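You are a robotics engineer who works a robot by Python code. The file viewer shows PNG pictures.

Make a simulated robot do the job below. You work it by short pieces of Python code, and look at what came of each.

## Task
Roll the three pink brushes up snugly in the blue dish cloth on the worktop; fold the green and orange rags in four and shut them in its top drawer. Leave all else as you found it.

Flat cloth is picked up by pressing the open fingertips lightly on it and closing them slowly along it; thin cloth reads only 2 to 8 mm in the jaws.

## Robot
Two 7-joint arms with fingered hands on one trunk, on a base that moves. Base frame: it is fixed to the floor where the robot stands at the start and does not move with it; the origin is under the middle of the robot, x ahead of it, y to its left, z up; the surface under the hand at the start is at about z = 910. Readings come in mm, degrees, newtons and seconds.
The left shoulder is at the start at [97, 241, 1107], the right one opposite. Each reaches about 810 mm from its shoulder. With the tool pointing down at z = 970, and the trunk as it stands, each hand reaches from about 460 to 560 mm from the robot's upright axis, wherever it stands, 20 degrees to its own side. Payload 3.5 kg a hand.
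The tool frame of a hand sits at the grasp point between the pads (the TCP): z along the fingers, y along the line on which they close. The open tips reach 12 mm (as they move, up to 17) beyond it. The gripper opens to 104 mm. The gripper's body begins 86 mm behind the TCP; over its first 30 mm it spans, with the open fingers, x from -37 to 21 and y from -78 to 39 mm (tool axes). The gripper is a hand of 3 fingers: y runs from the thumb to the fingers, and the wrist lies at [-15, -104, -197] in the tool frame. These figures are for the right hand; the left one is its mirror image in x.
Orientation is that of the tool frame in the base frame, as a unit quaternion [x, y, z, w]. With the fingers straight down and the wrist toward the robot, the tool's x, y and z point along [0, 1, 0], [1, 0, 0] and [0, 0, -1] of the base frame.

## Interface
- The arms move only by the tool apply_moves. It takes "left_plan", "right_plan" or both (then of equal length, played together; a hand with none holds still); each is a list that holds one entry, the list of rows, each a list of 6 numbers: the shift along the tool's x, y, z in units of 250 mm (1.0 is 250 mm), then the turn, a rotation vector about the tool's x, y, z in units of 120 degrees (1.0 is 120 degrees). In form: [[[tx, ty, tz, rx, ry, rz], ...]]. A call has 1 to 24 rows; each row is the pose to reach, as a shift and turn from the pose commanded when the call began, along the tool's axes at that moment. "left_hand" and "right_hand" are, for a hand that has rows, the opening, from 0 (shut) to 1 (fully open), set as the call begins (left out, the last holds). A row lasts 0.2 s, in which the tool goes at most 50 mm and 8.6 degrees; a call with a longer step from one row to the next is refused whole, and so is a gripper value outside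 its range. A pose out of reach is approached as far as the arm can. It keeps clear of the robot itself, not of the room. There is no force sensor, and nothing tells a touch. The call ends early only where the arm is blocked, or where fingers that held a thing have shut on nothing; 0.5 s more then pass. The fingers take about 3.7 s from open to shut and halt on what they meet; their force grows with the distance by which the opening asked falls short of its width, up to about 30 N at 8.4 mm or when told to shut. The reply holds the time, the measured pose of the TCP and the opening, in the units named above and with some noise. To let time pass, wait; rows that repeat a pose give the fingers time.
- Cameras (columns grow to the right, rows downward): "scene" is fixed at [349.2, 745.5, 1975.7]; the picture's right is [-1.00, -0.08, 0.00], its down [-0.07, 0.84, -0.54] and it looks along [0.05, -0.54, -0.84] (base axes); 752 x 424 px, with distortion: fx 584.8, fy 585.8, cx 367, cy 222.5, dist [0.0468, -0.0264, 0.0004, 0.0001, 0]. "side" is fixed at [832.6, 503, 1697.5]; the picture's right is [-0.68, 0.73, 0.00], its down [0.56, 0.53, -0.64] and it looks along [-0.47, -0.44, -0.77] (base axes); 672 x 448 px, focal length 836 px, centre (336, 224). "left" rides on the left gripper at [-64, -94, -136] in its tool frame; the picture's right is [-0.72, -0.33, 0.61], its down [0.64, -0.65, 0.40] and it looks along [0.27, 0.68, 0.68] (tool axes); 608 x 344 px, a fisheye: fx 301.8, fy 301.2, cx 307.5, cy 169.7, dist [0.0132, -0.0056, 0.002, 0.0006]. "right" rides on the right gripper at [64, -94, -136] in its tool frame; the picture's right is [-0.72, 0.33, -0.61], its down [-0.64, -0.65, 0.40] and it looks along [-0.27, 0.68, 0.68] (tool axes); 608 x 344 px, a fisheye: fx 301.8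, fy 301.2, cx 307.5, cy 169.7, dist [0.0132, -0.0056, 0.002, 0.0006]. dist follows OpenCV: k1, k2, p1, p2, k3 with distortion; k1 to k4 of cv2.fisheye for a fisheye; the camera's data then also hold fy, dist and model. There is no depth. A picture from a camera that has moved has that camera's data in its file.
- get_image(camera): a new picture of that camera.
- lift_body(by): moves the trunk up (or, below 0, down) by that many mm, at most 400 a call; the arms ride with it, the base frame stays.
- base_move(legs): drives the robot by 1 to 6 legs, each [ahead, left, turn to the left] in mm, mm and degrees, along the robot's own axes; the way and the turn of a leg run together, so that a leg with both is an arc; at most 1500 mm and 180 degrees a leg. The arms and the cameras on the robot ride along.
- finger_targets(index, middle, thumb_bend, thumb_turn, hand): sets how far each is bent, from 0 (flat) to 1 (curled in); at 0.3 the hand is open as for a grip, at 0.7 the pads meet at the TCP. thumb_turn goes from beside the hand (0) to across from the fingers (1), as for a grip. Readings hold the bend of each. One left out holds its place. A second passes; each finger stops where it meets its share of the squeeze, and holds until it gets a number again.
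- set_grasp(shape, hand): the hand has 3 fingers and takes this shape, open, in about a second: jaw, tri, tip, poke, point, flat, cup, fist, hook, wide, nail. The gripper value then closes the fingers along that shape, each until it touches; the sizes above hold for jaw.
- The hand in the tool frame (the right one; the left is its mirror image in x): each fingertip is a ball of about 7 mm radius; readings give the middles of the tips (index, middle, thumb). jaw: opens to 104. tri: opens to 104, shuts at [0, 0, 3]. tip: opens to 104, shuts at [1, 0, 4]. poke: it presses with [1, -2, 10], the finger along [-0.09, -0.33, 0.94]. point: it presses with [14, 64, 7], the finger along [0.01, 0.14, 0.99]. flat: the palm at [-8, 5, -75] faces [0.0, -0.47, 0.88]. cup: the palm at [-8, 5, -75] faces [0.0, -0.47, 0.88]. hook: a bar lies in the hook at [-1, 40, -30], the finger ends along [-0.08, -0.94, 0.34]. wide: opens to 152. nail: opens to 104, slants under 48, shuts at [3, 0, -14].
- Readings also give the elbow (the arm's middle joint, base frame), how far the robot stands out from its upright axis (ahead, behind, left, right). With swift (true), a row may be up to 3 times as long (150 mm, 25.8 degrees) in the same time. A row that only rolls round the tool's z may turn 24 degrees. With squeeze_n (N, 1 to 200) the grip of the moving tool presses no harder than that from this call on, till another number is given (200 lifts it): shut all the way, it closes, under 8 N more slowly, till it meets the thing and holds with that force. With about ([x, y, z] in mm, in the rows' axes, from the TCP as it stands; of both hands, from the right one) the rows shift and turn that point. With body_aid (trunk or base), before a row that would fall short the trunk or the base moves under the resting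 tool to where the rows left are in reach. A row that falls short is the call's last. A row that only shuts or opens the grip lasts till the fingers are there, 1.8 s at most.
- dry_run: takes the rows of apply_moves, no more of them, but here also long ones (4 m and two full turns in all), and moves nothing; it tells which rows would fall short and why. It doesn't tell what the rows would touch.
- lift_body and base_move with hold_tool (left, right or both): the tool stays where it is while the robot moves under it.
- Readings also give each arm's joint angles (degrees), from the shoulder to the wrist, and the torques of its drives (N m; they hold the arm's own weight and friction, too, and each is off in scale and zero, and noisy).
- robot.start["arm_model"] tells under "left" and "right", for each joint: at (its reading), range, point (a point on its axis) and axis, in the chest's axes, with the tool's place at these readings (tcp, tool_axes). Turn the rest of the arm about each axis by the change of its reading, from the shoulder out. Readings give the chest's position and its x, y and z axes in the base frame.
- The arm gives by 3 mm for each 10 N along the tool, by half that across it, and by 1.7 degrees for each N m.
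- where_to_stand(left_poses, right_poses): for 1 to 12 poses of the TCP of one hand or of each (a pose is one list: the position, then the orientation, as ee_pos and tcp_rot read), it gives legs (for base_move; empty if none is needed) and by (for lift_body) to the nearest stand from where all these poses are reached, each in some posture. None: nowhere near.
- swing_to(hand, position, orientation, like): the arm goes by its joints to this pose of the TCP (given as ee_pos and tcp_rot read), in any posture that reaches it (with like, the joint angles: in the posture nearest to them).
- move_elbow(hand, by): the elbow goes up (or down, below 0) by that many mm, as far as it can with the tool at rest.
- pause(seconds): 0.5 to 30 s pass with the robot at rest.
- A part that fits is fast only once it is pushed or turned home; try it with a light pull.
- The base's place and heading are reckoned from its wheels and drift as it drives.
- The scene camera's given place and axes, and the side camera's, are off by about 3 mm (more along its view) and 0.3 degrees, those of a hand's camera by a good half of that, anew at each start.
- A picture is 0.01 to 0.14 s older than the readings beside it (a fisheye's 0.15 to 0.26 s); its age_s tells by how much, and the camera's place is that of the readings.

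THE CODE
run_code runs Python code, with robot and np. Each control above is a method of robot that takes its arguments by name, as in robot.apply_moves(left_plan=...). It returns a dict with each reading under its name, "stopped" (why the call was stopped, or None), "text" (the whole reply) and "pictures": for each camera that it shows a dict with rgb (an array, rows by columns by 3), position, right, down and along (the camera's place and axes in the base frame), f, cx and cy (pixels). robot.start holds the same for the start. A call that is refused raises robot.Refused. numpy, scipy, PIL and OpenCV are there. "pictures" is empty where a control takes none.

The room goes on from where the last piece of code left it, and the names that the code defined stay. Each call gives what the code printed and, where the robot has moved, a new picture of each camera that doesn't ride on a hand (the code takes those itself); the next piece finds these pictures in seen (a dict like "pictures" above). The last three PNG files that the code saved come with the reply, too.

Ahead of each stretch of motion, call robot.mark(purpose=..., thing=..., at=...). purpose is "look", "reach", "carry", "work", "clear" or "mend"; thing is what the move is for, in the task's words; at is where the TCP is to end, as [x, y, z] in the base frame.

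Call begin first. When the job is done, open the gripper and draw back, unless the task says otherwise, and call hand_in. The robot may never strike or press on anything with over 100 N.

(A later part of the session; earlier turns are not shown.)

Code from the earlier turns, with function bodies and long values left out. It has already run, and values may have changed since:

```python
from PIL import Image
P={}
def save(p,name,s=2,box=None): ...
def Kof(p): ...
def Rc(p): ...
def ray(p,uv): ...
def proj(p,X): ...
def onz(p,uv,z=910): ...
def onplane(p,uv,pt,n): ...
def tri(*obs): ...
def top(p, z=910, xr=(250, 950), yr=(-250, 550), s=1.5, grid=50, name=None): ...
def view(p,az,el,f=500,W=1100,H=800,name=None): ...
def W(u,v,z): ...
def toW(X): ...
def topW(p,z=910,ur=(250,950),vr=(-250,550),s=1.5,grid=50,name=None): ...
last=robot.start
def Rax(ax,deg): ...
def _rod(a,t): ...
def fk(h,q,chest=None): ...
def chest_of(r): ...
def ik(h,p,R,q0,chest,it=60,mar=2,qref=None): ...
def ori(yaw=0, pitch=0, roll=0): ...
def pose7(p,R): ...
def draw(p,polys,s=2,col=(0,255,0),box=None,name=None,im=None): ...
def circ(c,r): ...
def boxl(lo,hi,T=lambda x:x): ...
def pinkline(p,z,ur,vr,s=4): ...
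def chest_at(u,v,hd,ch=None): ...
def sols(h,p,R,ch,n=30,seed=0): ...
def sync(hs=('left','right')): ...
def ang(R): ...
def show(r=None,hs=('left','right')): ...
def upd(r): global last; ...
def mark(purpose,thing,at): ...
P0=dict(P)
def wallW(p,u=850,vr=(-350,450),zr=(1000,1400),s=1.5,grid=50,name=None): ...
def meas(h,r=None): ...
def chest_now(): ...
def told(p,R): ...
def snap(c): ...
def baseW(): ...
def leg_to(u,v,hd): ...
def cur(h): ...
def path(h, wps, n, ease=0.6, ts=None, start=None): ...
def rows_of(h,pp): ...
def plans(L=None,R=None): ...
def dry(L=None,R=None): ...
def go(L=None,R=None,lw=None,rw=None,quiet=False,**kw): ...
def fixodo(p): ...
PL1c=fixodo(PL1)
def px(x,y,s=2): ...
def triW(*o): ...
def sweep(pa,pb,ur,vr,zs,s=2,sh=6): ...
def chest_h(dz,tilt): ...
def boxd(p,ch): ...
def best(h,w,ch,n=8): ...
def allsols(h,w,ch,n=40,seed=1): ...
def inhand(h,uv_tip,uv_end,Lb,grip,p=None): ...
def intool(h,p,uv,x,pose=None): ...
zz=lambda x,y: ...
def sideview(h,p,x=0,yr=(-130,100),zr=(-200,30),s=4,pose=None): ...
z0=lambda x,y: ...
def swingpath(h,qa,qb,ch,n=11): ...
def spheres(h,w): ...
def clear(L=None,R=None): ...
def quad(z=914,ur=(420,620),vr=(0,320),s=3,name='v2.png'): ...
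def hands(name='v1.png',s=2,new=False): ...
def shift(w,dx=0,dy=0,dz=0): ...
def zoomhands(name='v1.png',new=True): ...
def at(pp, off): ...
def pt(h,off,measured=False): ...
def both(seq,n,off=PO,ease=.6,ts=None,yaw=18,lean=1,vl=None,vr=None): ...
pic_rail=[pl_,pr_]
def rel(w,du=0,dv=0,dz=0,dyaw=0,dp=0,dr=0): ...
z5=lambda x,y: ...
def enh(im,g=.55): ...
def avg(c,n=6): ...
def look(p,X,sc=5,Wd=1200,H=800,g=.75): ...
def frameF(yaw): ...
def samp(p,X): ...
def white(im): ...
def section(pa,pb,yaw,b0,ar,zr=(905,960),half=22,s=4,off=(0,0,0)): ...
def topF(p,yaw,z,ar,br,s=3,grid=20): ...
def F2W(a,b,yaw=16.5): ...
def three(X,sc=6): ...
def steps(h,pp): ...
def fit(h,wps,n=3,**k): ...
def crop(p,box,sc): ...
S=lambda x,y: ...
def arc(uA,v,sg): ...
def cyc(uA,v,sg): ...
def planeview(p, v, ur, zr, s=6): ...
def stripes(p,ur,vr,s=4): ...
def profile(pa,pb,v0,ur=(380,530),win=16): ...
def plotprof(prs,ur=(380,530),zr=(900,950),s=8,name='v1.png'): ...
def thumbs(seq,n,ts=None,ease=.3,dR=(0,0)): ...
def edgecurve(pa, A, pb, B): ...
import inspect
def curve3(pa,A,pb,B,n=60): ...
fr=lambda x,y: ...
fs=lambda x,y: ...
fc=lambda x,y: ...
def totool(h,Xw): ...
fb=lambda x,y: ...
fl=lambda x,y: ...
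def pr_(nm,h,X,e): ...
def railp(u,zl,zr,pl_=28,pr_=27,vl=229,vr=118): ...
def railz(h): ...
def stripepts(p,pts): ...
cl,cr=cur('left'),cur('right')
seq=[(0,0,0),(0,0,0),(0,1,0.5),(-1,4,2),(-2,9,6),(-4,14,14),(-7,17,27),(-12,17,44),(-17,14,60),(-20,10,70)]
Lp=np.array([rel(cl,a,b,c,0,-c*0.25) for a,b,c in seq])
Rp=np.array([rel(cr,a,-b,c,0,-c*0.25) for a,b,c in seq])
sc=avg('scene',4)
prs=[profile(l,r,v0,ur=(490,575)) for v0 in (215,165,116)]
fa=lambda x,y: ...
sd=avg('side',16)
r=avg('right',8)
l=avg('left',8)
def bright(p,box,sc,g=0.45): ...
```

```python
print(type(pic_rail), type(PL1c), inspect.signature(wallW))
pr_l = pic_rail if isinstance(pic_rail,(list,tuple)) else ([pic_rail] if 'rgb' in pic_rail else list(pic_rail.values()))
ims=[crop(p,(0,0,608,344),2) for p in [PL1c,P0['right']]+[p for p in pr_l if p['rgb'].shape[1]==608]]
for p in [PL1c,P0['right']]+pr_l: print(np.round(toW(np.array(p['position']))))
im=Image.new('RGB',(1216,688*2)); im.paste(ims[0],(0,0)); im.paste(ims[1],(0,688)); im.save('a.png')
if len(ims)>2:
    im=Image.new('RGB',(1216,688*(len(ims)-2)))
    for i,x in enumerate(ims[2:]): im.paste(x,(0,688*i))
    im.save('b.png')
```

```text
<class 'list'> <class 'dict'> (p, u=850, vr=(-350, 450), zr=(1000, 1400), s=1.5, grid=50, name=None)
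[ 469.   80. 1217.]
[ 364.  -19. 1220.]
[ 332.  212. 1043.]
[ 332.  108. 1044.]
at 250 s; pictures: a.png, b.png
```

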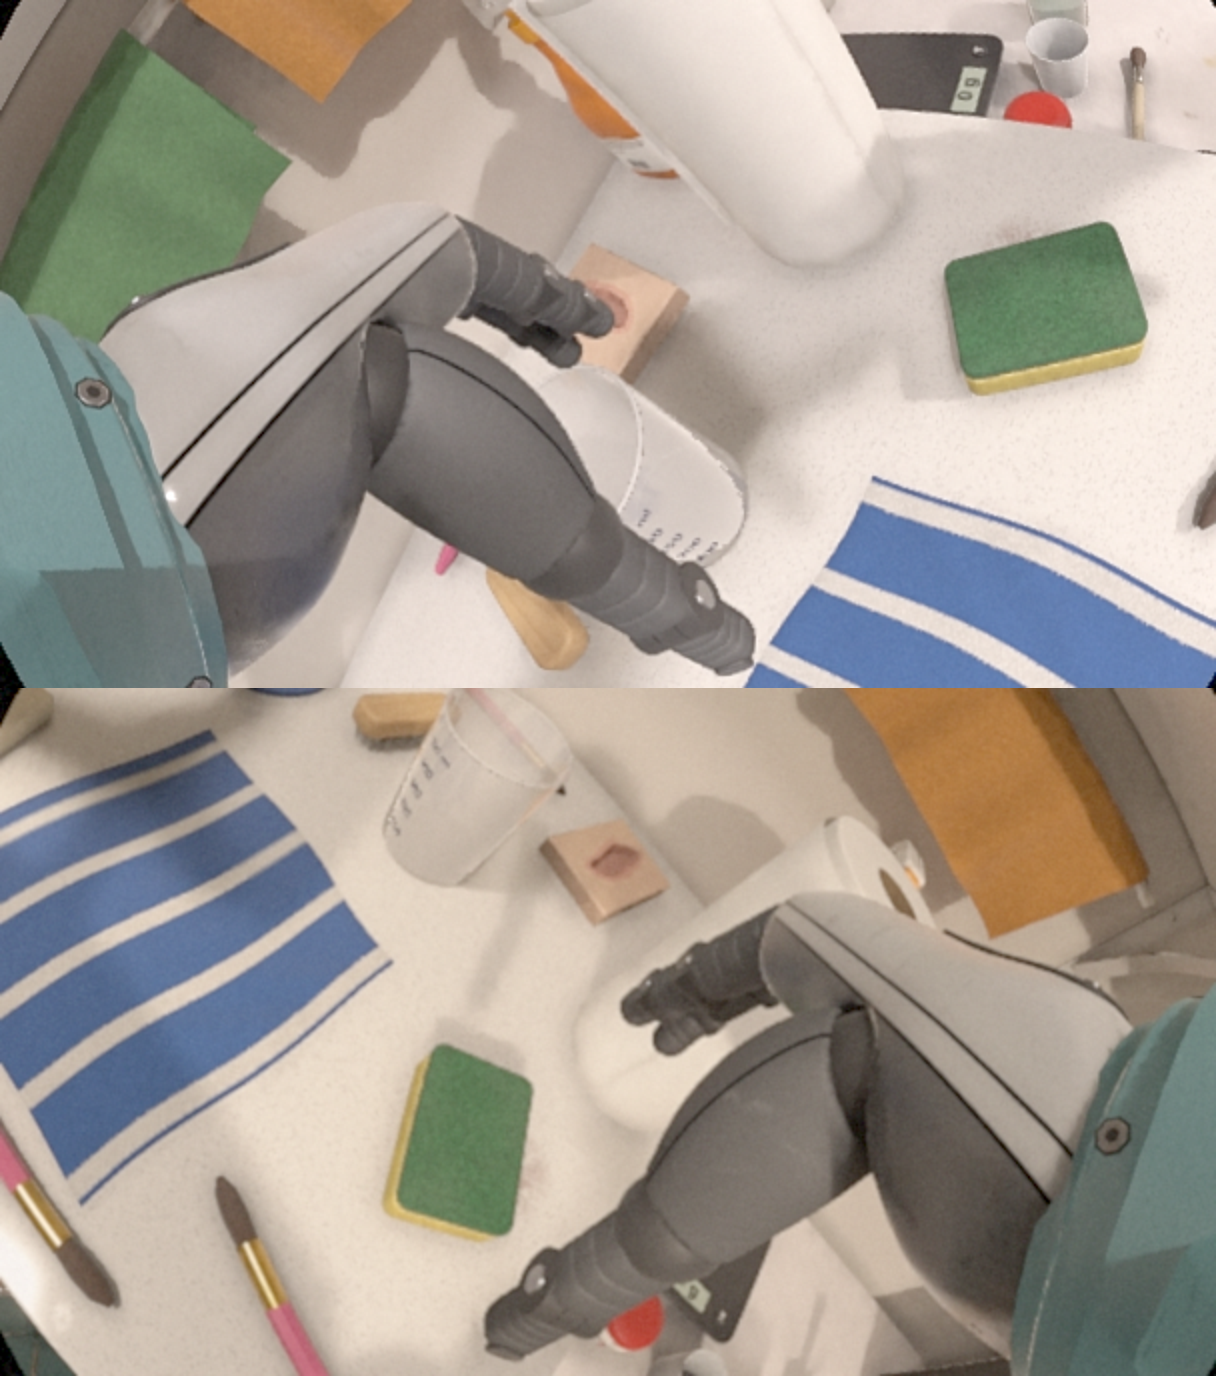

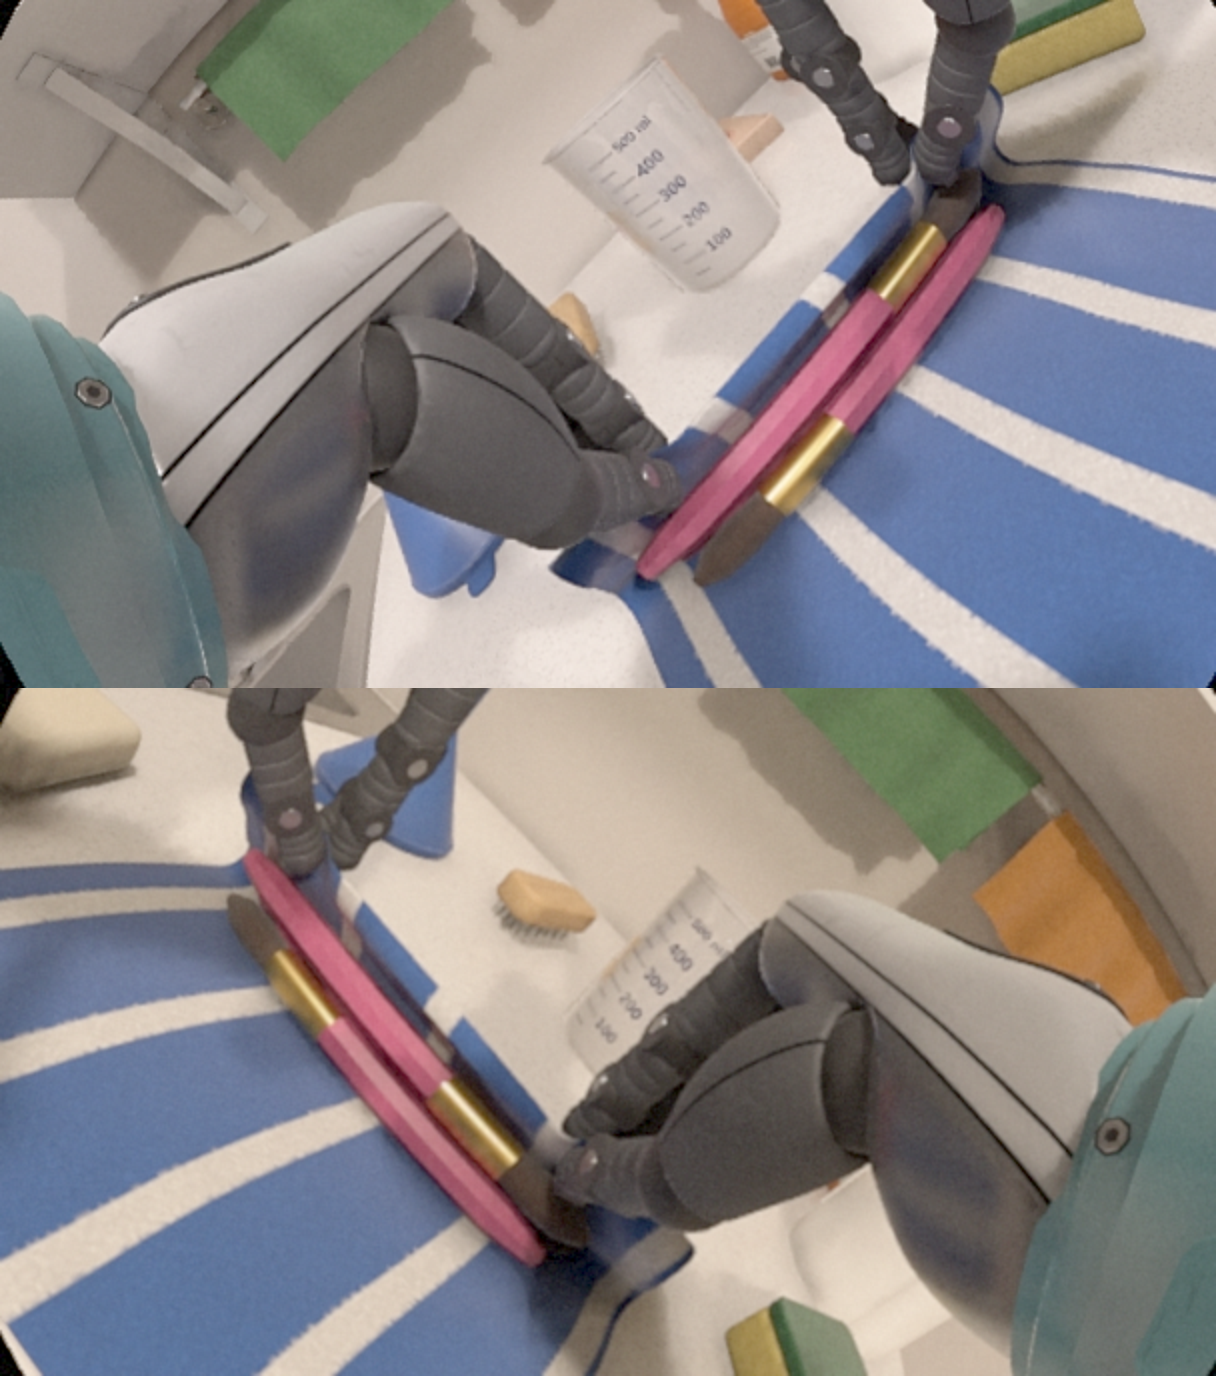

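```python
pa,pb=pic_rail
print('G right bottom',triW((PL1c,px(291,161)),(pb,px(941,862-688))))
print('G right top',triW((PL1c,px(127,32)),(pb,px(1040,782-688))))
print('O left bottom',triW((PL1c,px(321,101)),(pb,px(974,894-688)),(r,px(872,761-688))))
print('O right bottom',triW((P0['right'],px(991,937-688)),(r,px(1019,957-688))))
print('O right top',triW((P0['right'],px(1146,878-688)),(r,px(1116,903-688))))
print('G left bottom on u=818',toW(onplane(pa,px(285,161),W(818,0,0),W(1,0,0))),'top u=830',toW(onplane(pa,px(196,76),W(830,0,0),W(1,0,0))))
print('rail end',toW(onplane(pa,px(183,106),W(830,0,0),W(1,0,0))))
ims=[wallW(p,820,(-330,420),(1080,1380),s=2) for p in [pa,pb,r,P0['right']]]
ims=[Image.fromarray(np.asarray(x).astype('uint8')) if not isinstance(x,Image.Image) else x for x in ims]
w_,h_=ims[0].size
im=Image.new('RGB',(w_,h_*2)); im.paste(ims[0],(0,0)); im.paste(ims[1],(0,h_)); im.save('a.png')
im=Image.new('RGB',(w_,h_*2)); im.paste(ims[2],(0,0)); im.paste(ims[3],(0,h_)); im.save('b.png')
```

```text
G right bottom (array([ 825.4,   48.9, 1167.9]), [4.1, 4.1])
G right top (array([ 842.1,   36.2, 1293.7]), [4.7, 4.7])
O left bottom (array([ 828.1,    9.8, 1171.2]), [5.1, 3.0, 2.8])
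O right bottom (array([ 780.3, -186. , 1163.1]), [5.4, 5.4])
O right top (array([ 816.6, -228.1, 1283.5]), [3.9, 3.9])
G left bottom on u=818 [ 818.   270.2 1176.1] top u=830 [ 830.   273.6 1295.1]
rail end [ 830.   299.  1285.8]
at 250 s; pictures: a.png, b.png
```

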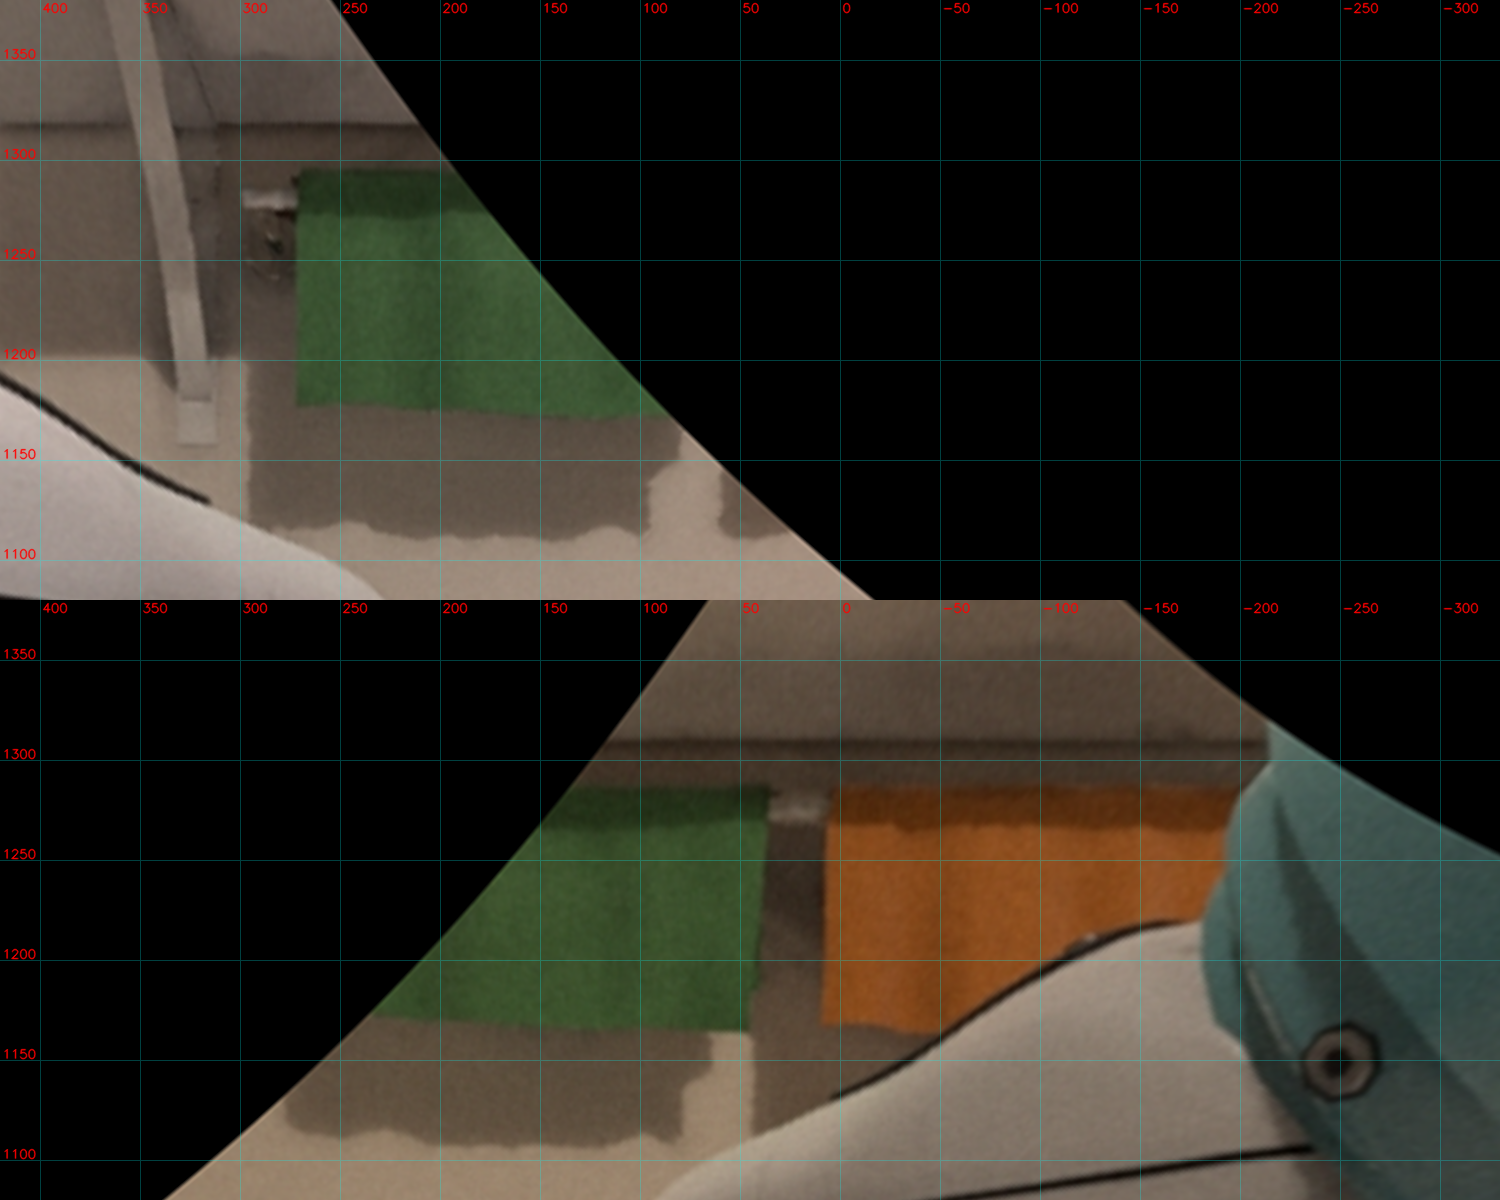

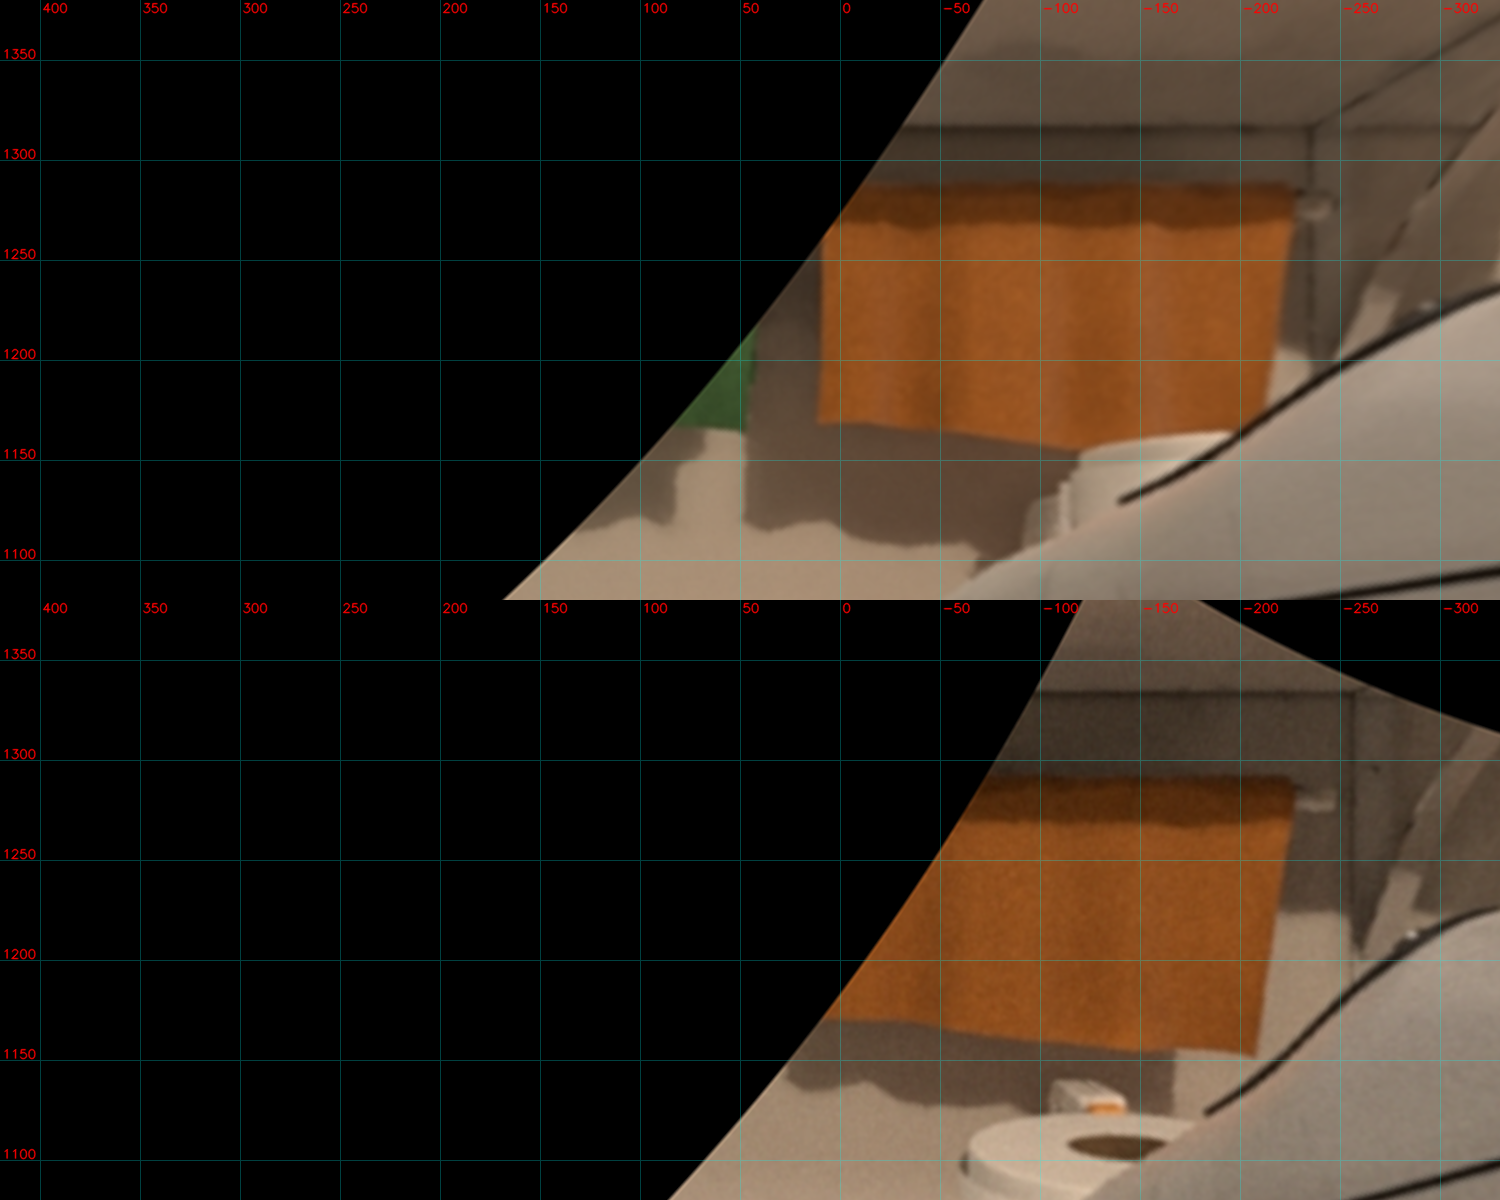

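```python
from scipy.spatial.transform import Rotation as Rot, Slerp
from scipy.interpolate import PchipInterpolator
RW=np.c_[W(1,0,0),W(0,1,0),W(0,0,1)]
def oriU(psi,phi,rho=0):
    # palm up: tool z at heading psi, elevation phi; y (thumb->fingers) points down/ahead; rho turns about tool z
    B=np.c_[[0,1,0],[0,0,-1],[1,0,0]].astype(float); B[:,0]=np.cross(B[:,1],B[:,2])
    return RW@Rot.from_euler('ZY',[psi,-phi],degrees=True).as_matrix()@B@Rot.from_euler('z',rho,degrees=True).as_matrix()
def M2w(Xw,R):
    a=np.array(ang(R),float)
    assert np.abs(ori(*a)-R).max()<2e-3,(a,)
    return np.r_[Xw,a]
def U(u,v,z,psi,phi,rho=0,off=(0,0,0)):
    R=oriU(psi,phi,rho); return M2w(np.array([u,v,z],float)-toW(R@np.array(off,float)),R)
print(RW.T@oriU(0,45)); print(U(820,255,1188,-15,45), U(400,255,950,-15,0),U(400,255,950,-15,-45))
print(baseW(), chest_now())
print(np.round(last['stands out']) if not isinstance(last['stands out'],dict) else last['stands out'], last['trunk travel left (down, up)'])
for bu in (-101,-30,10):
    ch=chest_at(bu,155,0)
    for h,w in [('left',U(820,255,1188,-15,45)),('right',U(820,62,1185,15,45))]:
        print(bu,h); 
        s_=allsols(h,w,ch)
        print(s_ if s_ is not None else '')
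```

```text
7), array([  91.3,    8.3,  -57.4,   48.1,  -11.4,  -18.5, -111.8]), array([ 366.5, -105.2, 1063.9])), (np.float64(30.582203779279737), array([ 114. ,    9.5, -116.4,   48.1,  -18. ,  -25.7,  -46.6]), array([ 365.4, -110.1, 1154.8])), (np.float64(27.718329827809974), array([  86.9,    4.7,  -43.6,   48.1,   -5.9,  -17.5, -131.3]), array([ 364. ,  -90.7, 1046.3])), (np.float64(26.980687041009695), array([  86.3,    4. ,  -41.2,   48.1,   -4.8,  -17.4, -134.9]), array([ 363.5,  -87.6, 1043.6])), (np.float64(26.622748815234836), array([  86. ,    3.6,  -40.1,   48.1,   -4.3,  -17.4, -136.5]), array([ 363.2,  -86.2, 1042.3])), (np.float64(20.222362792843455), array([  83.6,    0.2,  -30.1,   48.1,    0.5,  -17.2, -151.8]), array([ 360.7,  -72.2, 1032.8])), (np.float64(2.959894810205469), array([  81.6,   -4.2,  -18.9,   48.1,    5.9,  -17.5, -169. ]), array([ 357.4,  -54.4, 1025.3])), (np.float64(2.4486272979519015), array([ 80.3, -10.3,  -4.4,  48.1,  11.9, -18.6, 169.6]), array([ 352.6,  -29.7, 1021.6])), (np.float64(2.0614799324305295), array([ 113.8,    9.6, -115.9,   48. ,  161.9,   25.7,  133. ]), array([ 365.5, -110.4, 1154. ])), (np.float64(2.0), array([ 81.9, -21. ,  21.8,  48.2,  17.8, -21.7, 136.4]), array([ 343.9,   12.5, 1031.9])), (np.float64(2.0), array([  82. ,  -21. ,   22. ,   48. , -162. ,   21.8,  -44.1]), array([ 344.1,   12.5, 1032.4])), (np.float64(2.0), array([103. ,  11.9, -88.2,  48. , 162. ,  22. , 105.3]), array([ 368.3, -119.5, 1111. ])), (np.float64(2.0), array([  82. ,  -21. ,   22. ,   48. , -162. ,   21.8,  -44.1]), array([ 344.1,   12.5, 1032.4])), (np.float64(2.0), array([  82. ,  -21. ,   22. ,   48. , -162. ,   21.8,  -44.1]), array([ 344.1,   12.5, 1032.4])), (np.float64(2.0), array([  82. ,  -21. ,   22. ,   48. , -162. ,   21.8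,  -44.1]), array([ 344.1,   12.5, 1032.4])), (np.float64(2.0), array([103. ,  11.9, -88. ,  48. , 162. ,  21.9, 105.1]), array([ 368.3, -119.4, 1110.6])), (np.float64(2.0), array([  82. ,  -21. ,   22. ,   48. , -162. ,   21.8,  -44.1]), array([ 344.1,   12.5, 1032.4])), (np.float64(2.0), array([  82. ,  -21. ,   22. ,   48. , -162. ,   21.8,  -44.1]), array([ 344.1,   12.5, 1032.4])), (np.float64(2.0), array([  82. ,  -21. ,   22. ,   48. , -162. ,   21.8,  -44.1]), array([ 344.1,   12.5, 1032.4])), (np.float64(2.0), array([  82. ,  -21. ,   22. ,   48. , -162. ,   21.8,  -44.1]), array([ 344.1,   12.5, 1032.4])), (np.float64(2.0), array([103.1,  11.9, -88.3,  48. , 162. ,  22. , 105.4]), array([ 368.3, -119.5, 1111.1])), (np.float64(2.0), array([  82. ,  -21. ,   22. ,   48. , -162. ,   21.8,  -44.1]), array([ 344.1,   12.5, 1032.4])), (np.float64(2.0), array([103. ,  11.9, -88.2,  48. , 162. ,  22. , 105.3]), array([ 368.3, -119.5, 1111. ])), (np.float64(2.0), array([103. ,  11.9, -88.2,  48. , 162. ,  22. , 105.3]), array([ 368.3, -119.5, 1110.9])), (np.float64(2.0), array([  82. ,  -21. ,   22. ,   48. , -162. ,   21.8,  -44.1]), array([ 344.1,   12.5, 1032.4])), (np.float64(2.0), array([ 80.3, -10.1,  -4.7,  48.1,  11.8, -18.6, 170. ]), array([ 352.7,  -30.3, 1021.6])), (np.float64(2.0), array([  82. ,  -21. ,   22. ,   48. , -162. ,   21.8,  -44.1]), array([ 344.1,   12.5, 1032.4])), (np.float64(2.0), array([  82. ,  -21. ,   22. ,   48. , -162. ,   21.8,  -44.1]), array([ 344.1,   12.5, 1032.4])), (np.float64(2.0), array([ 80.3, -10.1,  -4.7,  48.1,  11.8, -18.6, 170. ]), array([ 352.7,  -30.3, 1021.6])), (np.float64(2.0), array([102.8,  11.9, -87.7,  48. , 162. ,  21.9, 104.9]), array([ 368.3, -119.4, 1110.2])), (np.float64(2.0), array([  82. ,  -21. ,   22. ,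   48. , -162. ,   21.8,  -44.1]), array([ 344.1,   12.5, 1032.4])), (np.float64(2.0), array([103.1,  11.9, -88.2,  48. , 162. ,  22. , 105.4]), array([ 368.3, -119.5, 1111. ])), (np.float64(2.0), array([102.8,  11.9, -87.6,  48. , 162. ,  21.9, 104.8]), array([ 368.3, -119.4, 1110. ])), (np.float64(2.0), array([  82. ,  -21. ,   22. ,   48. , -162. ,   21.8,  -44.1]), array([ 344.1,   12.5, 1032.4])), (np.float64(2.0), array([ 80.3, -10.1,  -4.7,  48.1,  11.8, -18.6, 170. ]), array([ 352.7,  -30.3, 1021.7])), (np.float64(2.0), array([  82. ,  -21. ,   22. ,   48. , -162. ,   21.8,  -44.1]), array([ 344.1,   12.5, 1032.4]))]
10 left
[(np.float64(44.351683559679046), array([106.1,  21.4, -93.4,  68.1, -12.1, -32.7, -76.1]), array([ 398.1,  478.6, 1123.7])), (np.float64(43.62468989061155), array([ 111.4,   20.6, -103.2,   68.1,  -12.5,  -33.9,  -66.5]), array([ 396.8,  475.6, 1146. ])), (np.float64(41.20460114522302), array([  89.9,   18.2,  -63.3,   68.2,   -8.2,  -29.7, -108.2]), array([ 397.6,  465.3, 1055.6])), (np.float64(36.956888340006415), array([ 115.1,   19.6, -110. ,   68.1,  -12.6,  -34.7,  -59.8]), array([ 395.5,  471.3, 1161.4])), (np.float64(35.42145132854195), array([ 115.9,   19.3, -111.6,   68.1,  -12.7,  -34.9,  -58.3]), array([ 395.2,  470.1, 1164.8])), (np.float64(35.208286562273535), array([  81.3,   12.2,  -45. ,   68.2,   -3.8,  -28.5, -130.9]), array([ 393.6,  439.4, 1018.1])), (np.float64(31.2204769797097), array([  78.4,    8.9,  -37.6,   68.1,   -1.7,  -28.3, -140.8]), array([ 391.1,  424.9, 1005.1])), (np.float64(30.741055291981652), array([ 118.3,   18.3, -116.3,   68.1,  -12.6,  -35.5,  -53.7]), array([ 394. ,  465.8, 1175.1])), (np.float64(26.984133030306708), array([  77.3,    7.4,  -34.5,   68.1,   -0.8,  -28.2, -145. ]), array([ 389.9,  418.2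, 1000.3])), (np.float64(25.39944165635015), array([  76.9,    6.8,  -33.4,   68.1,   -0.5,  -28.2, -146.6]), array([389.5, 415.7, 998.6])), (np.float64(3.3892879131938685), array([  72.7,   -1.9,  -18.1,   68.1,    4.3,  -28.6, -168.6]), array([382.3, 376.7, 981.2])), (np.float64(2.1479987296544607), array([ 70.9, -11.4,  -3. ,  68.1,   8.3, -29.7, 169.9]), array([373.9, 334.1, 976.9])), (np.float64(2.0), array([ 71.7, -21. ,  12.3,  68.1,  11.1, -31.5, 149.7]), array([365.5, 293. , 986.1])), (np.float64(2.0), array([ 70.9, -11.4,  -3.1,  68.1,   8.3, -29.7, 170. ]), array([374. , 334.4, 976.9])), (np.float64(2.0), array([ 70.9, -11.4,  -3.1,  68.1,   8.3, -29.7, 170. ]), array([374. , 334.4, 976.9]))]
10 right
[(np.float64(43.337115040897054), array([105.3,  20.3, -92.7,  67.6, -12.4, -33.2, -76.6]), array([ 399.7, -163.4, 1120.4])), (np.float64(42.4929275226841), array([ 111.5,   19.5, -104. ,   67.6,  -12.7,  -34.6,  -65.6]), array([ 398.3, -159.9, 1146.1])), (np.float64(40.283974396114644), array([  89.9,   17.3,  -63.9,   67.6,   -9.5,  -30.1, -106.9]), array([ 398.6, -150.5, 1055.1])), (np.float64(38.042824933950584), array([ 114.1,   18.8, -109. ,   67.6,  -12.6,  -35.2,  -60.8]), array([ 397.4, -156.8, 1157.3])), (np.float64(35.34011240657473), array([ 115.5,   18.3, -111.7,   67.6,  -12.6,  -35.5,  -58.2]), array([ 396.8, -154.7, 1163.3])), (np.float64(34.39032362841524), array([  81.3,   11.4,  -45.6,   67.6,   -5.6,  -28.6, -129.3]), array([ 394.1, -125. , 1017.7])), (np.float64(30.78436876667154), array([  78.1,    7.8,  -37.4,   67.6,   -3.4,  -28.2, -140.1]), array([ 391. , -109.1, 1003.5])), (np.float64(30.66574093801563), array([ 117.9,   17.2, -116.3,   67.6,  -12.4,  -36.1,  -53.7]), array([ 395.6, -150.3, 1173.6])), (np.float64(27.386659314064275), array([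  76.9,    6.2,  -34.2,   67.6,   -2.4,  -28.1, -144.6]), array([ 389.7, -102. ,  998.5])), (np.float64(26.830979889798073), array([  76.8,    6. ,  -33.8,   67.6,   -2.3,  -28.1, -145.2]), array([ 389.5, -101.2,  997.9])), (np.float64(3.3982831322544484), array([  72.4,   -3.2,  -17.5,   67.6,    2.8,  -28.1, -168.6]), array([381.2, -60.1, 980. ])), (np.float64(2.1218329811003116), array([ 70.7, -12.6,  -2.6,  67.7,   7.1, -29. , 169.9]), array([372.4, -18.4, 976.6])), (np.float64(2.0), array([ 71.3, -21. ,  10.9,  67.7,  10. , -30.4, 151.8]), array([364.5,  17.4, 984.5])), (np.float64(2.0), array([ 70.7, -12.6,  -2.7,  67.7,   7.1, -29. , 170. ]), array([372.4, -18.7, 976.6])), (np.float64(2.0), array([ 70.7, -12.6,  -2.7,  67.7,   7.1, -29. , 170. ]), array([372.4, -18.7, 976.6]))]
at 250 s; pictures: none, as the robot has not moved
```

```python
ch=chest_now()
def qnow(h): return np.array(last[h+'_joint angles'],float)
def solve(h,w,q0,ch=None):
    ch=ch or chest_now()
    res=ik(h,W(*w[:3]),ori(*w[3:]),np.array(q0,float),ch)
    return res
wl=U(610,258,1180,-15,45); wr=U(610,62,1178,15,45)
ql=solve('left',wl,[100,30,-85,100,0,-40,-80]); qr=solve('right',wr,[100,30,-85,100,0,-40,-80])
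print(ql,qr)
print(np.round(toW(fk('left',qnow('left'),ch)[0])), len(fk('left',qnow('left'),ch)))
swingpath('right',qnow('right'),qr[0] if isinstance(qr,tuple) else qr,ch)
```

```text
(array([101.7,  34.5, -88. , 101.4,  -9. , -52.7, -86. ]), np.float64(0.0015151568562820942)) (array([101.3,  32.8, -87.9, 100. ,  -9.5, -51.7, -85.8]), np.float64(0.0012116248471892974))
[ 487.  288. 1001.] 4
0.0 tcp [ 486.   62. 1002.] wrist [ 330.   44. 1161.] cam [ 357.  124. 1106.]
0.1 tcp [449. 116. 978.] wrist [ 335.   47. 1157.] cam [ 345.  140. 1119.]
0.2 tcp [414. 171. 980.] wrist [ 341.   50. 1154.] cam [ 341.  149. 1140.]
0.3 tcp [ 389.  219. 1008.] wrist [ 348.   51. 1150.] cam [ 345.  150. 1166.]
0.4 tcp [ 380.  253. 1054.] wrist [ 354.   51. 1147.] cam [ 358.  141. 1190.]
0.5 tcp [ 391.  269. 1109.] wrist [ 361.   49. 1143.] cam [ 379.  123. 1209.]
0.6 tcp [ 422.  263. 1162.] wrist [ 369.   47. 1138.] cam [ 404.   95. 1219.]
0.7 tcp [ 467.  235. 1202.] wrist [ 376.   42. 1133.] cam [ 429.   62. 1216.]
0.8 tcp [ 520.  188. 1220.] wrist [ 384.   37. 1127.] cam [ 450.   26. 1202.]
0.9 tcp [ 571.  128. 1212.] wrist [ 392.   30. 1120.] cam [ 464.   -9. 1179.]
1.0 tcp [ 610.   62. 1178.] wrist [ 400.   21. 1112.] cam [ 469.  -42. 1148.]
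at 250 s; pictures: none, as the robot has not moved
```

```python
def jpath(h,qa,qb,n,ch=None,ease=True):
    ch=ch or chest_now(); out=[]
    for t in np.linspace(0,1,n+1)[1:]:
        s_=(1-np.cos(np.pi*t))/2*0.5+t*0.5 if ease else t
        f=fk(h,qa+(qb-qa)*s_,ch); out.append(M2w(toW(f[0]),f[1]))
    return np.array(out)
wl=U(600,385,1180,-8,45); ql=solve('left',wl,[100,30,-85,100,0,-40,-80])[0]; print(ql)
swingpath('left',qnow('left'),ql,ch,6)
Lj=jpath('left',qnow('left'),ql,20); clear(Lj,[cur('right')]*20)
wr=U(600,62,1178,15,45); qr=solve('right',wr,[100,30,-85,100,0,-40,-80])[0]
Rj=jpath('right',qnow('right'),qr,20); clear([wl]*20,Rj)
print(told(W(*wl[:3]),ori(*wl[3:])), pose7(W(*wl[:3]),ori(*wl[3:])))
print(last['left_ee_pos'],last['left_tcp_rot'],told(*meas('left')),pose7(*meas('left')))
```

```text
[101.2  52.  -87.3 108.5  -9.1 -49.4 -85.6]
0.0 tcp [ 487.  288. 1001.] wrist [ 330.  307. 1160.] cam [ 357.  227. 1106.]
0.2 tcp [ 525.  325. 1021.] wrist [ 344.  322. 1151.] cam [ 364.  269. 1068.]
0.4 tcp [ 561.  361. 1055.] wrist [ 356.  339. 1142.] cam [ 386.  332. 1046.]
0.6 tcp [ 587.  387. 1100.] wrist [ 368.  358. 1133.] cam [ 416.  400. 1056.]
0.8 tcp [ 600.  395. 1147.] wrist [ 378.  378. 1124.] cam [ 440.  452. 1096.]
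1.0 tcp [ 600.  385. 1180.] wrist [ 387.  400. 1114.] cam [ 448.  471. 1150.]
clear {'hands': (68, 0, (0, 0))}
clear {'hands': (58, 9, (2, 11))}
[665.281543881639, 272.1593602477469, 1180.0, 0.22276881627835232, -0.3111601900961432, 0.7512071510006993, -0.5378114975329984] [661.5141565527172, 265.7518027791104, 1180.0, 0.22276881627835232, -0.3111601900961432, 0.7512071510006993, -0.5378114975329984]
[536.2, 198.8, 1001.7] [0.764, 0.628, 0.086, 0.117] [536.2, 198.8, 1001.7, 0.7643191698940603, 0.6282623543108244, 0.08603592750116386, 0.1170488781120485] [532.4326126710782, 192.3924425313635, 1001.7, 0.7643191698940603, 0.6282623543108244, 0.08603592750116386, 0.1170488781120485]
at 250 s; pictures: none, as the robot has not moved
```

```python
def swing(h,w,like):
    t7=told(W(*w[:3]),ori(*w[3:]))
    r_=robot.swing_to(hand=h,position=t7[:3],orientation=t7[3:],like=[float(x) for x in like]); upd(r_); sync(); print(h,'stopped',r_['stopped'])
mark('reach','green rag',W(820,255,1188))
swing('left',wl,ql)
swing('right',wr,qr)
show()
```

```text
left stopped None
Traceback (most recent call last):
  File "code157", line 6, in <module>
    swing('right',wr,qr)
    ~~~~~^^^^^^^^^^^^^^^
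  File "code157", line 3, in swing
    r_=robot.swing_to(hand=h,position=t7[:3],orientation=t7[3:],like=[float(x) for x in like]); upd(r_); sync(); print(h,'stopped',r_['stopped'])
Refused: it found no way there; nothing moved
at 253 s; pictures: scene, side
```

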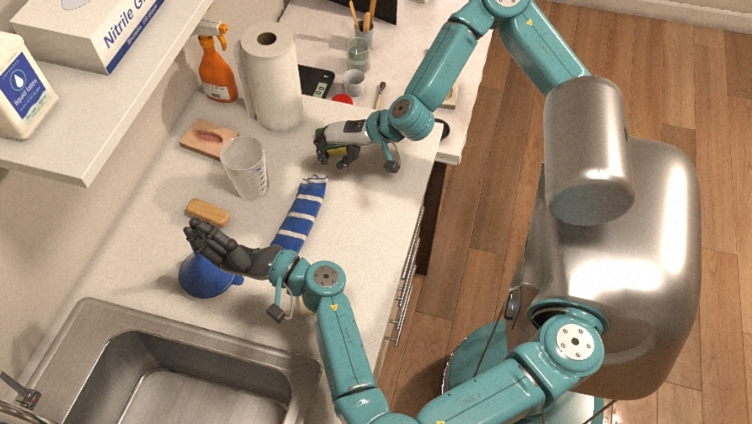

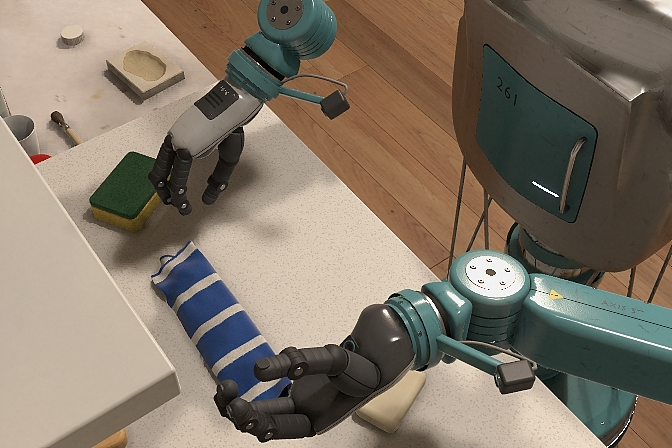

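```python
show()
ch=chest_now(); qa=qnow('right')
for qb in ([103,36,-90,98,-20,-22,-84],[103,38,-90,95,-15,-30,-85],[102,38,-88,95,-12,-38,-85]):
    qb=np.array(qb,float)
    Rj=jpath('right',qa,qb,20,ease=False); a=cur('right')[:3]; b=Rj[-1,:3]
    t=np.clip(((Rj[:,:3]-a)@(b-a))/((b-a)@(b-a)),0,1); dev=np.linalg.norm(Rj[:,:3]-a-t[:,None]*(b-a),axis=1)
    print(qb,'end',b,'dev %.0f'%dev.max(),'minz %.0f'%Rj[:,2].min(),'max v %.0f'%Rj[:,1].max()); clear([cur('left')]*20,Rj)
```

```text
t 253.4 stopped: None base [-65.4, 186.4, -11.3] chest [13.1, 168.1, 1111.6] [0.9571, -0.1941, -0.2153]
  left W [ 599.8  385.2 1179.7] ypr [  -7.9  -45.3 -179.9] err [0. 0. 0.] w 19.5 q [107.0, 52.0, -94.4, 108.7, -9.1, -50.0, -81.3] elb [ 213.7  625.1 1122. ]
     tips [[-6.2, 16.9, 4.2], [11.2, 16.9, 4.6], [1.0, -16.6, 2.9]] bend [0.63, 0.63, 0.62, 1.0] tq [12.5, -1.61, 6.47, 0.31, -0.72, -0.28, -0.05]
  right W [ 485.8   62.  1000.9] ypr [ 0.1 16.6  0.9] err [0. 0. 0.] w 15.6 q [140.3, 26.0, -123.7, 115.1, -123.9, 60.7, -77.6] elb [ 229.  -186.4 1267. ]
     tips [[6.1, 15.8, 3.3], [-11.4, 16.0, 4.2], [0.5, -16.6, 4.1]] bend [0.63, 0.62, 0.64, 1.0] tq [12.06, 0.24, 5.16, -1.68, -0.54, 0.11, 0.11]
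[103.  36. -90.  98. -20. -22. -84.] end [ 579.8  126.9 1178.8] dev 195 minz 973 max v 246
clear {'hands': (88, 12, (3, 11))}
[103.  38. -90.  95. -15. -30. -85.] end [ 621.4   58.3 1178.8] dev 203 minz 976 max v 236
clear {'hands': (99, 11, (3, 11))}
[102.  38. -88.  95. -12. -38. -85.] end [ 632.7   25.4 1183.6] dev 218 minz 977 max v 241
clear {'hands': (92, 10, (3, 11))}
at 253 s; pictures: none, as the robot has not moved
```

```python
for qb in ([108,33,-97,95,-35,-18,-85],[108,33,-97,90,-25,-14,-90],[112,30,-102,88,-40,-16,-75],[115,30,-105,90,-50,-20,-70]):
    qb=np.array(qb,float)
    Rj=jpath('right',qa,qb,20,ease=False); a=cur('right')[:3]; b=Rj[-1,:3]
    t=np.clip(((Rj[:,:3]-a)@(b-a))/((b-a)@(b-a)),0,1); dev=np.linalg.norm(Rj[:,:3]-a-t[:,None]*(b-a),axis=1)
    print(qb,'end',Rj[-1],'dev %.0f'%dev.max(),'minz %.0f'%Rj[:,2].min(),'max v %.0f'%Rj[:,1].max()); clear([cur('left')]*20,Rj)
```

```text
[108.  33. -97.  95. -35. -18. -85.] end [ 562.6  166.4 1175.5   13.6  -35.7  136.9] dev 163 minz 974 max v 244
clear {'hands': (93, 13, (3, 11))}
[108.  33. -97.  90. -25. -14. -90.] end [ 595.6  144.4 1162.8   11.8  -41.3  138.6] dev 163 minz 974 max v 234
clear {'hands': (108, 13, (4, 11))}
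[ 112.   30. -102.   88.  -40.  -16.  -75.] end [ 591.9  162.5 1176.1   11.5  -37.3  135.9] dev 147 minz 978 max v 235
clear {'hands': (107, 13, (4, 11))}
[ 115.   30. -105.   90.  -50.  -20.  -70.] end [ 572.8  170.4 1195.    10.2  -30.1  131.6] dev 139 minz 982 max v 235
clear {'hands': (105, 13, (4, 11))}
at 253 s; pictures: none, as the robot has not moved
```

```python
qb=np.array([110,33,-100,92,-33,-22,-80.])
Rj=jpath('right',qa,qb,20,ease=False); print(Rj[-1])
swing('right',Rj[-1],qb)
show()
```

```text
[ 593.6  135.5 1179.6   11.3  -37.6  142.9]
right stopped None
t 259.2 stopped: None base [-65.4, 186.4, -11.3] chest [12.2, 168.2, 1113.6] [0.9575, -0.1942, -0.2132]
  left W [ 599.8  385.  1179.9] ypr [  -8.   -44.9 -179.9] err [0. 0. 0.] w 19.5 q [106.4, 51.9, -94.4, 108.4, -10.3, -49.9, -80.6] elb [ 213.7  625.1 1122. ]
     tips [[-6.2, 16.9, 4.2], [11.2, 16.9, 4.6], [1.0, -16.6, 2.9]] bend [0.63, 0.63, 0.62, 1.0] tq [12.15, -2.32, 6.39, 0.11, -0.71, -0.21, -0.12]
  right W [ 593.1  135.1 1179.7] ypr [ 11.2 -37.5 142.8] err [0. 0. 0.] w 15.6 q [134.6, 20.1, -138.9, 91.9, 135.4, 40.8, 142.0] elb [ 252.9 -162.5 1246. ]
     tips [[6.1, 15.8, 3.3], [-11.4, 16.0, 4.2], [0.5, -16.6, 4.1]] bend [0.63, 0.62, 0.64, 1.0] tq [14.62, 0.2, 5.07, -2.29, -0.03, 0.91, -0.07]
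at 259 s; pictures: scene, side
```

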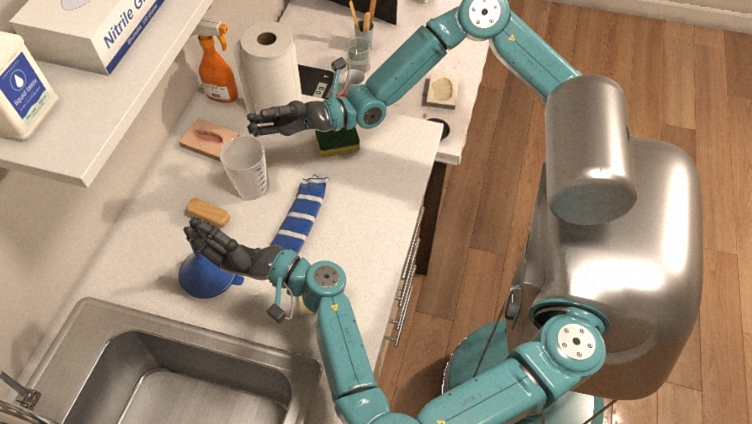

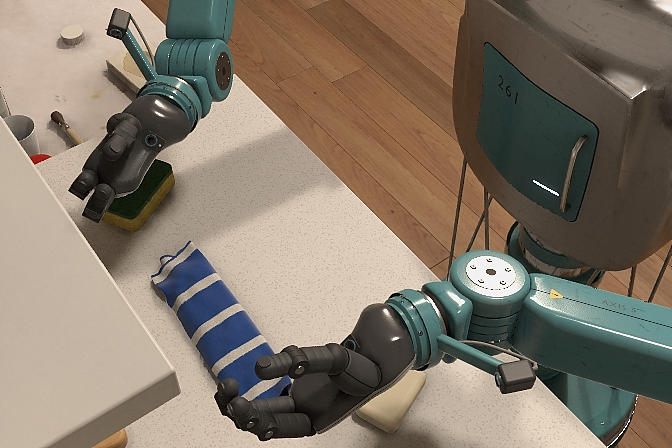

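```python
LIM=np.array([[-66,170],[-23,147],[-147,147],[2,144],[-164,164],[-115,115],[-172,172]],float)
def best(h,w,ch,sign,n=14):
    out=[]
    for q3 in np.linspace(-140,-50,n):
        q0=np.array([85+(-q3-50)*0.5,25,q3,85,150 if sign>0 else -10,40*sign,110 if sign>0 else -80])
        q,e=ik(h,W(*w[:3]),ori(*w[3:]),q0,ch)
        if e<0.5 and q[5]*sign>0: out.append((np.minimum(q-LIM[:,0],LIM[:,1]-q).min(),q))
    if not out: return None
    m,q=max(out,key=lambda x:x[0]); return round(m,1),np.round(q)
for nm,b,w in [('G 45',(0,160),U(820,62,1185,15,45)),('G 38',(0,160),U(820,62,1185,15,38)),('G 30',(0,160),U(820,62,1185,15,30)),
               ('G 38 psi5',(0,160),U(820,62,1185,5,38)),
               ('O 45',(0,-60),U(820,-190,1170,22,45)),('O 38',(0,-60),U(820,-190,1170,22,38)),('O 30',(0,-60),U(820,-190,1170,22,30)),
               ('carry',(-200,160),U(560,62,1270,15,20)),('low0',(-200,160),U(350,62,1130,15,-10)),('lay1',(-200,160),U(460,62,1030,15,-35)),('lay2',(-200,160),U(350,62,935,15,-48))]:
    ch=chest_at(*b,0)
    print(nm,best('right',w,ch,1),best('right',w,ch,-1))
```

```text
G 45 None (np.float64(42.3), array([104.,  19., -91.,  64., -13., -30., -77.]))
G 38 None (np.float64(43.5), array([107.,  20., -90.,  66.,   6., -31., -94.]))
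G 30 None (np.float64(43.6), array([ 110.,   21.,  -89.,   66.,   27.,  -33., -112.]))
G 38 psi5 (np.float64(2.0), array([ 75., -17.,  -2.,  64., 162.,  37.,   9.])) (np.float64(38.3), array([106.,  15., -89.,  64.,   5., -44., -94.]))
O 45 (np.float64(19.3), array([ 115.,   23., -116.,   65.,  145.,   26.,  146.])) (np.float64(49.0), array([103.,  26., -91.,  65., -28., -19., -63.]))
O 38 (np.float64(4.7), array([ 121.,   23., -122.,   67.,  159.,   20.,  139.])) (np.float64(50.4), array([105.,  27., -89.,  67.,   6., -18., -95.]))
O 30 (np.float64(4.3), array([ 134.,   16., -143.,   67.,  160.,   15.,  159.])) (np.float64(50.6), array([ 110.,   28.,  -92.,   67.,   36.,  -21., -120.]))
carry None (np.float64(43.8), array([ 126.,   24.,  -90.,   75.,   57.,  -49., -128.]))
low0 None (np.float64(23.9), array([ 138.,   37.,  -97.,  120.,   82.,  -73., -108.]))
lay1 None (np.float64(32.3), array([ 119.,   21.,  -93.,   76.,   93.,  -83., -140.]))
lay2 None (np.float64(38.3), array([ 123.,   25., -109.,   98.,  103.,  -75., -126.]))
at 259 s; pictures: none, as the robot has not moved
```

```python
ch=chest_now(); qa=qnow('right'); a=cur('right')[:3]
res=[]
rng=np.random.default_rng(0)
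for psi in (15,25,35):
  for phi in (35,45):
    for u_ in (570,610):
      for v_ in (70,110,150):
        w=U(u_,v_,1180,psi,phi)
        for q3 in (-90,-110):
            qb,e=ik('right',W(*w[:3]),ori(*w[3:]),np.array([105+(-q3-90)*0.6,30,q3,95,-10,-35,-80.]),ch)
            if e>0.5 or qb[5]>-12: continue
            X=np.array([toW(fk('right',qa+(qb-qa)*t,ch)[0]) for t in np.linspace(0,1,21)])
            lin=a+np.linspace(0,1,21)[:,None]*(w[:3]-a)
            res.append((round(np.linalg.norm(X-lin,axis=1).max()),round(X[:,2].min()),round(X[:,1].max()),(u_,v_,psi,phi),np.round(qb)))
res.sort(key=lambda x:x[0])
for x in res[:12]: print(x)
print('...'); 
for x in [x for x in res if x[1]>1140][:8]: print(x)
```

```text
(175, 1046, 206, (610, 70, 35, 35), array([ 116.,   40., -101.,   97.,    8.,  -20.,  -87.]))
(177, 1037, 201, (610, 70, 35, 35), array([ 121.,   39., -108.,   97.,   -1.,  -19.,  -73.]))
(184, 1037, 219, (610, 110, 35, 35), array([ 115.,   34., -100.,   95.,    8.,  -24.,  -86.]))
(184, 1029, 213, (610, 110, 35, 35), array([ 120.,   33., -107.,   95.,    1.,  -24.,  -74.]))
(186, 1025, 200, (570, 70, 35, 35), array([ 123.,   43., -109.,  108.,    1.,  -26.,  -75.]))
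(187, 1033, 206, (570, 70, 35, 35), array([ 116.,   45., -100.,  108.,    8.,  -26.,  -88.]))
(189, 1023, 225, (610, 150, 35, 35), array([ 120.,   27., -107.,   93.,    3.,  -27.,  -75.]))
(190, 1031, 232, (610, 150, 35, 35), array([114.,  28., -99.,  93.,   8., -28., -86.]))
(195, 1015, 212, (570, 110, 35, 35), array([ 122.,   37., -108.,  106.,    2.,  -31.,  -75.]))
(197, 1022, 219, (570, 110, 35, 35), array([115.,  38., -99., 106.,   8., -31., -87.]))
(200, 1011, 207, (610, 70, 25, 35), array([ 122.,   35., -109.,  100.,    5.,  -36.,  -77.]))
(202, 1008, 225, (570, 150, 35, 35), array([ 122.,   30., -107.,  104.,    4.,  -35.,  -75.]))
...
at 259 s; pictures: none, as the robot has not moved
```

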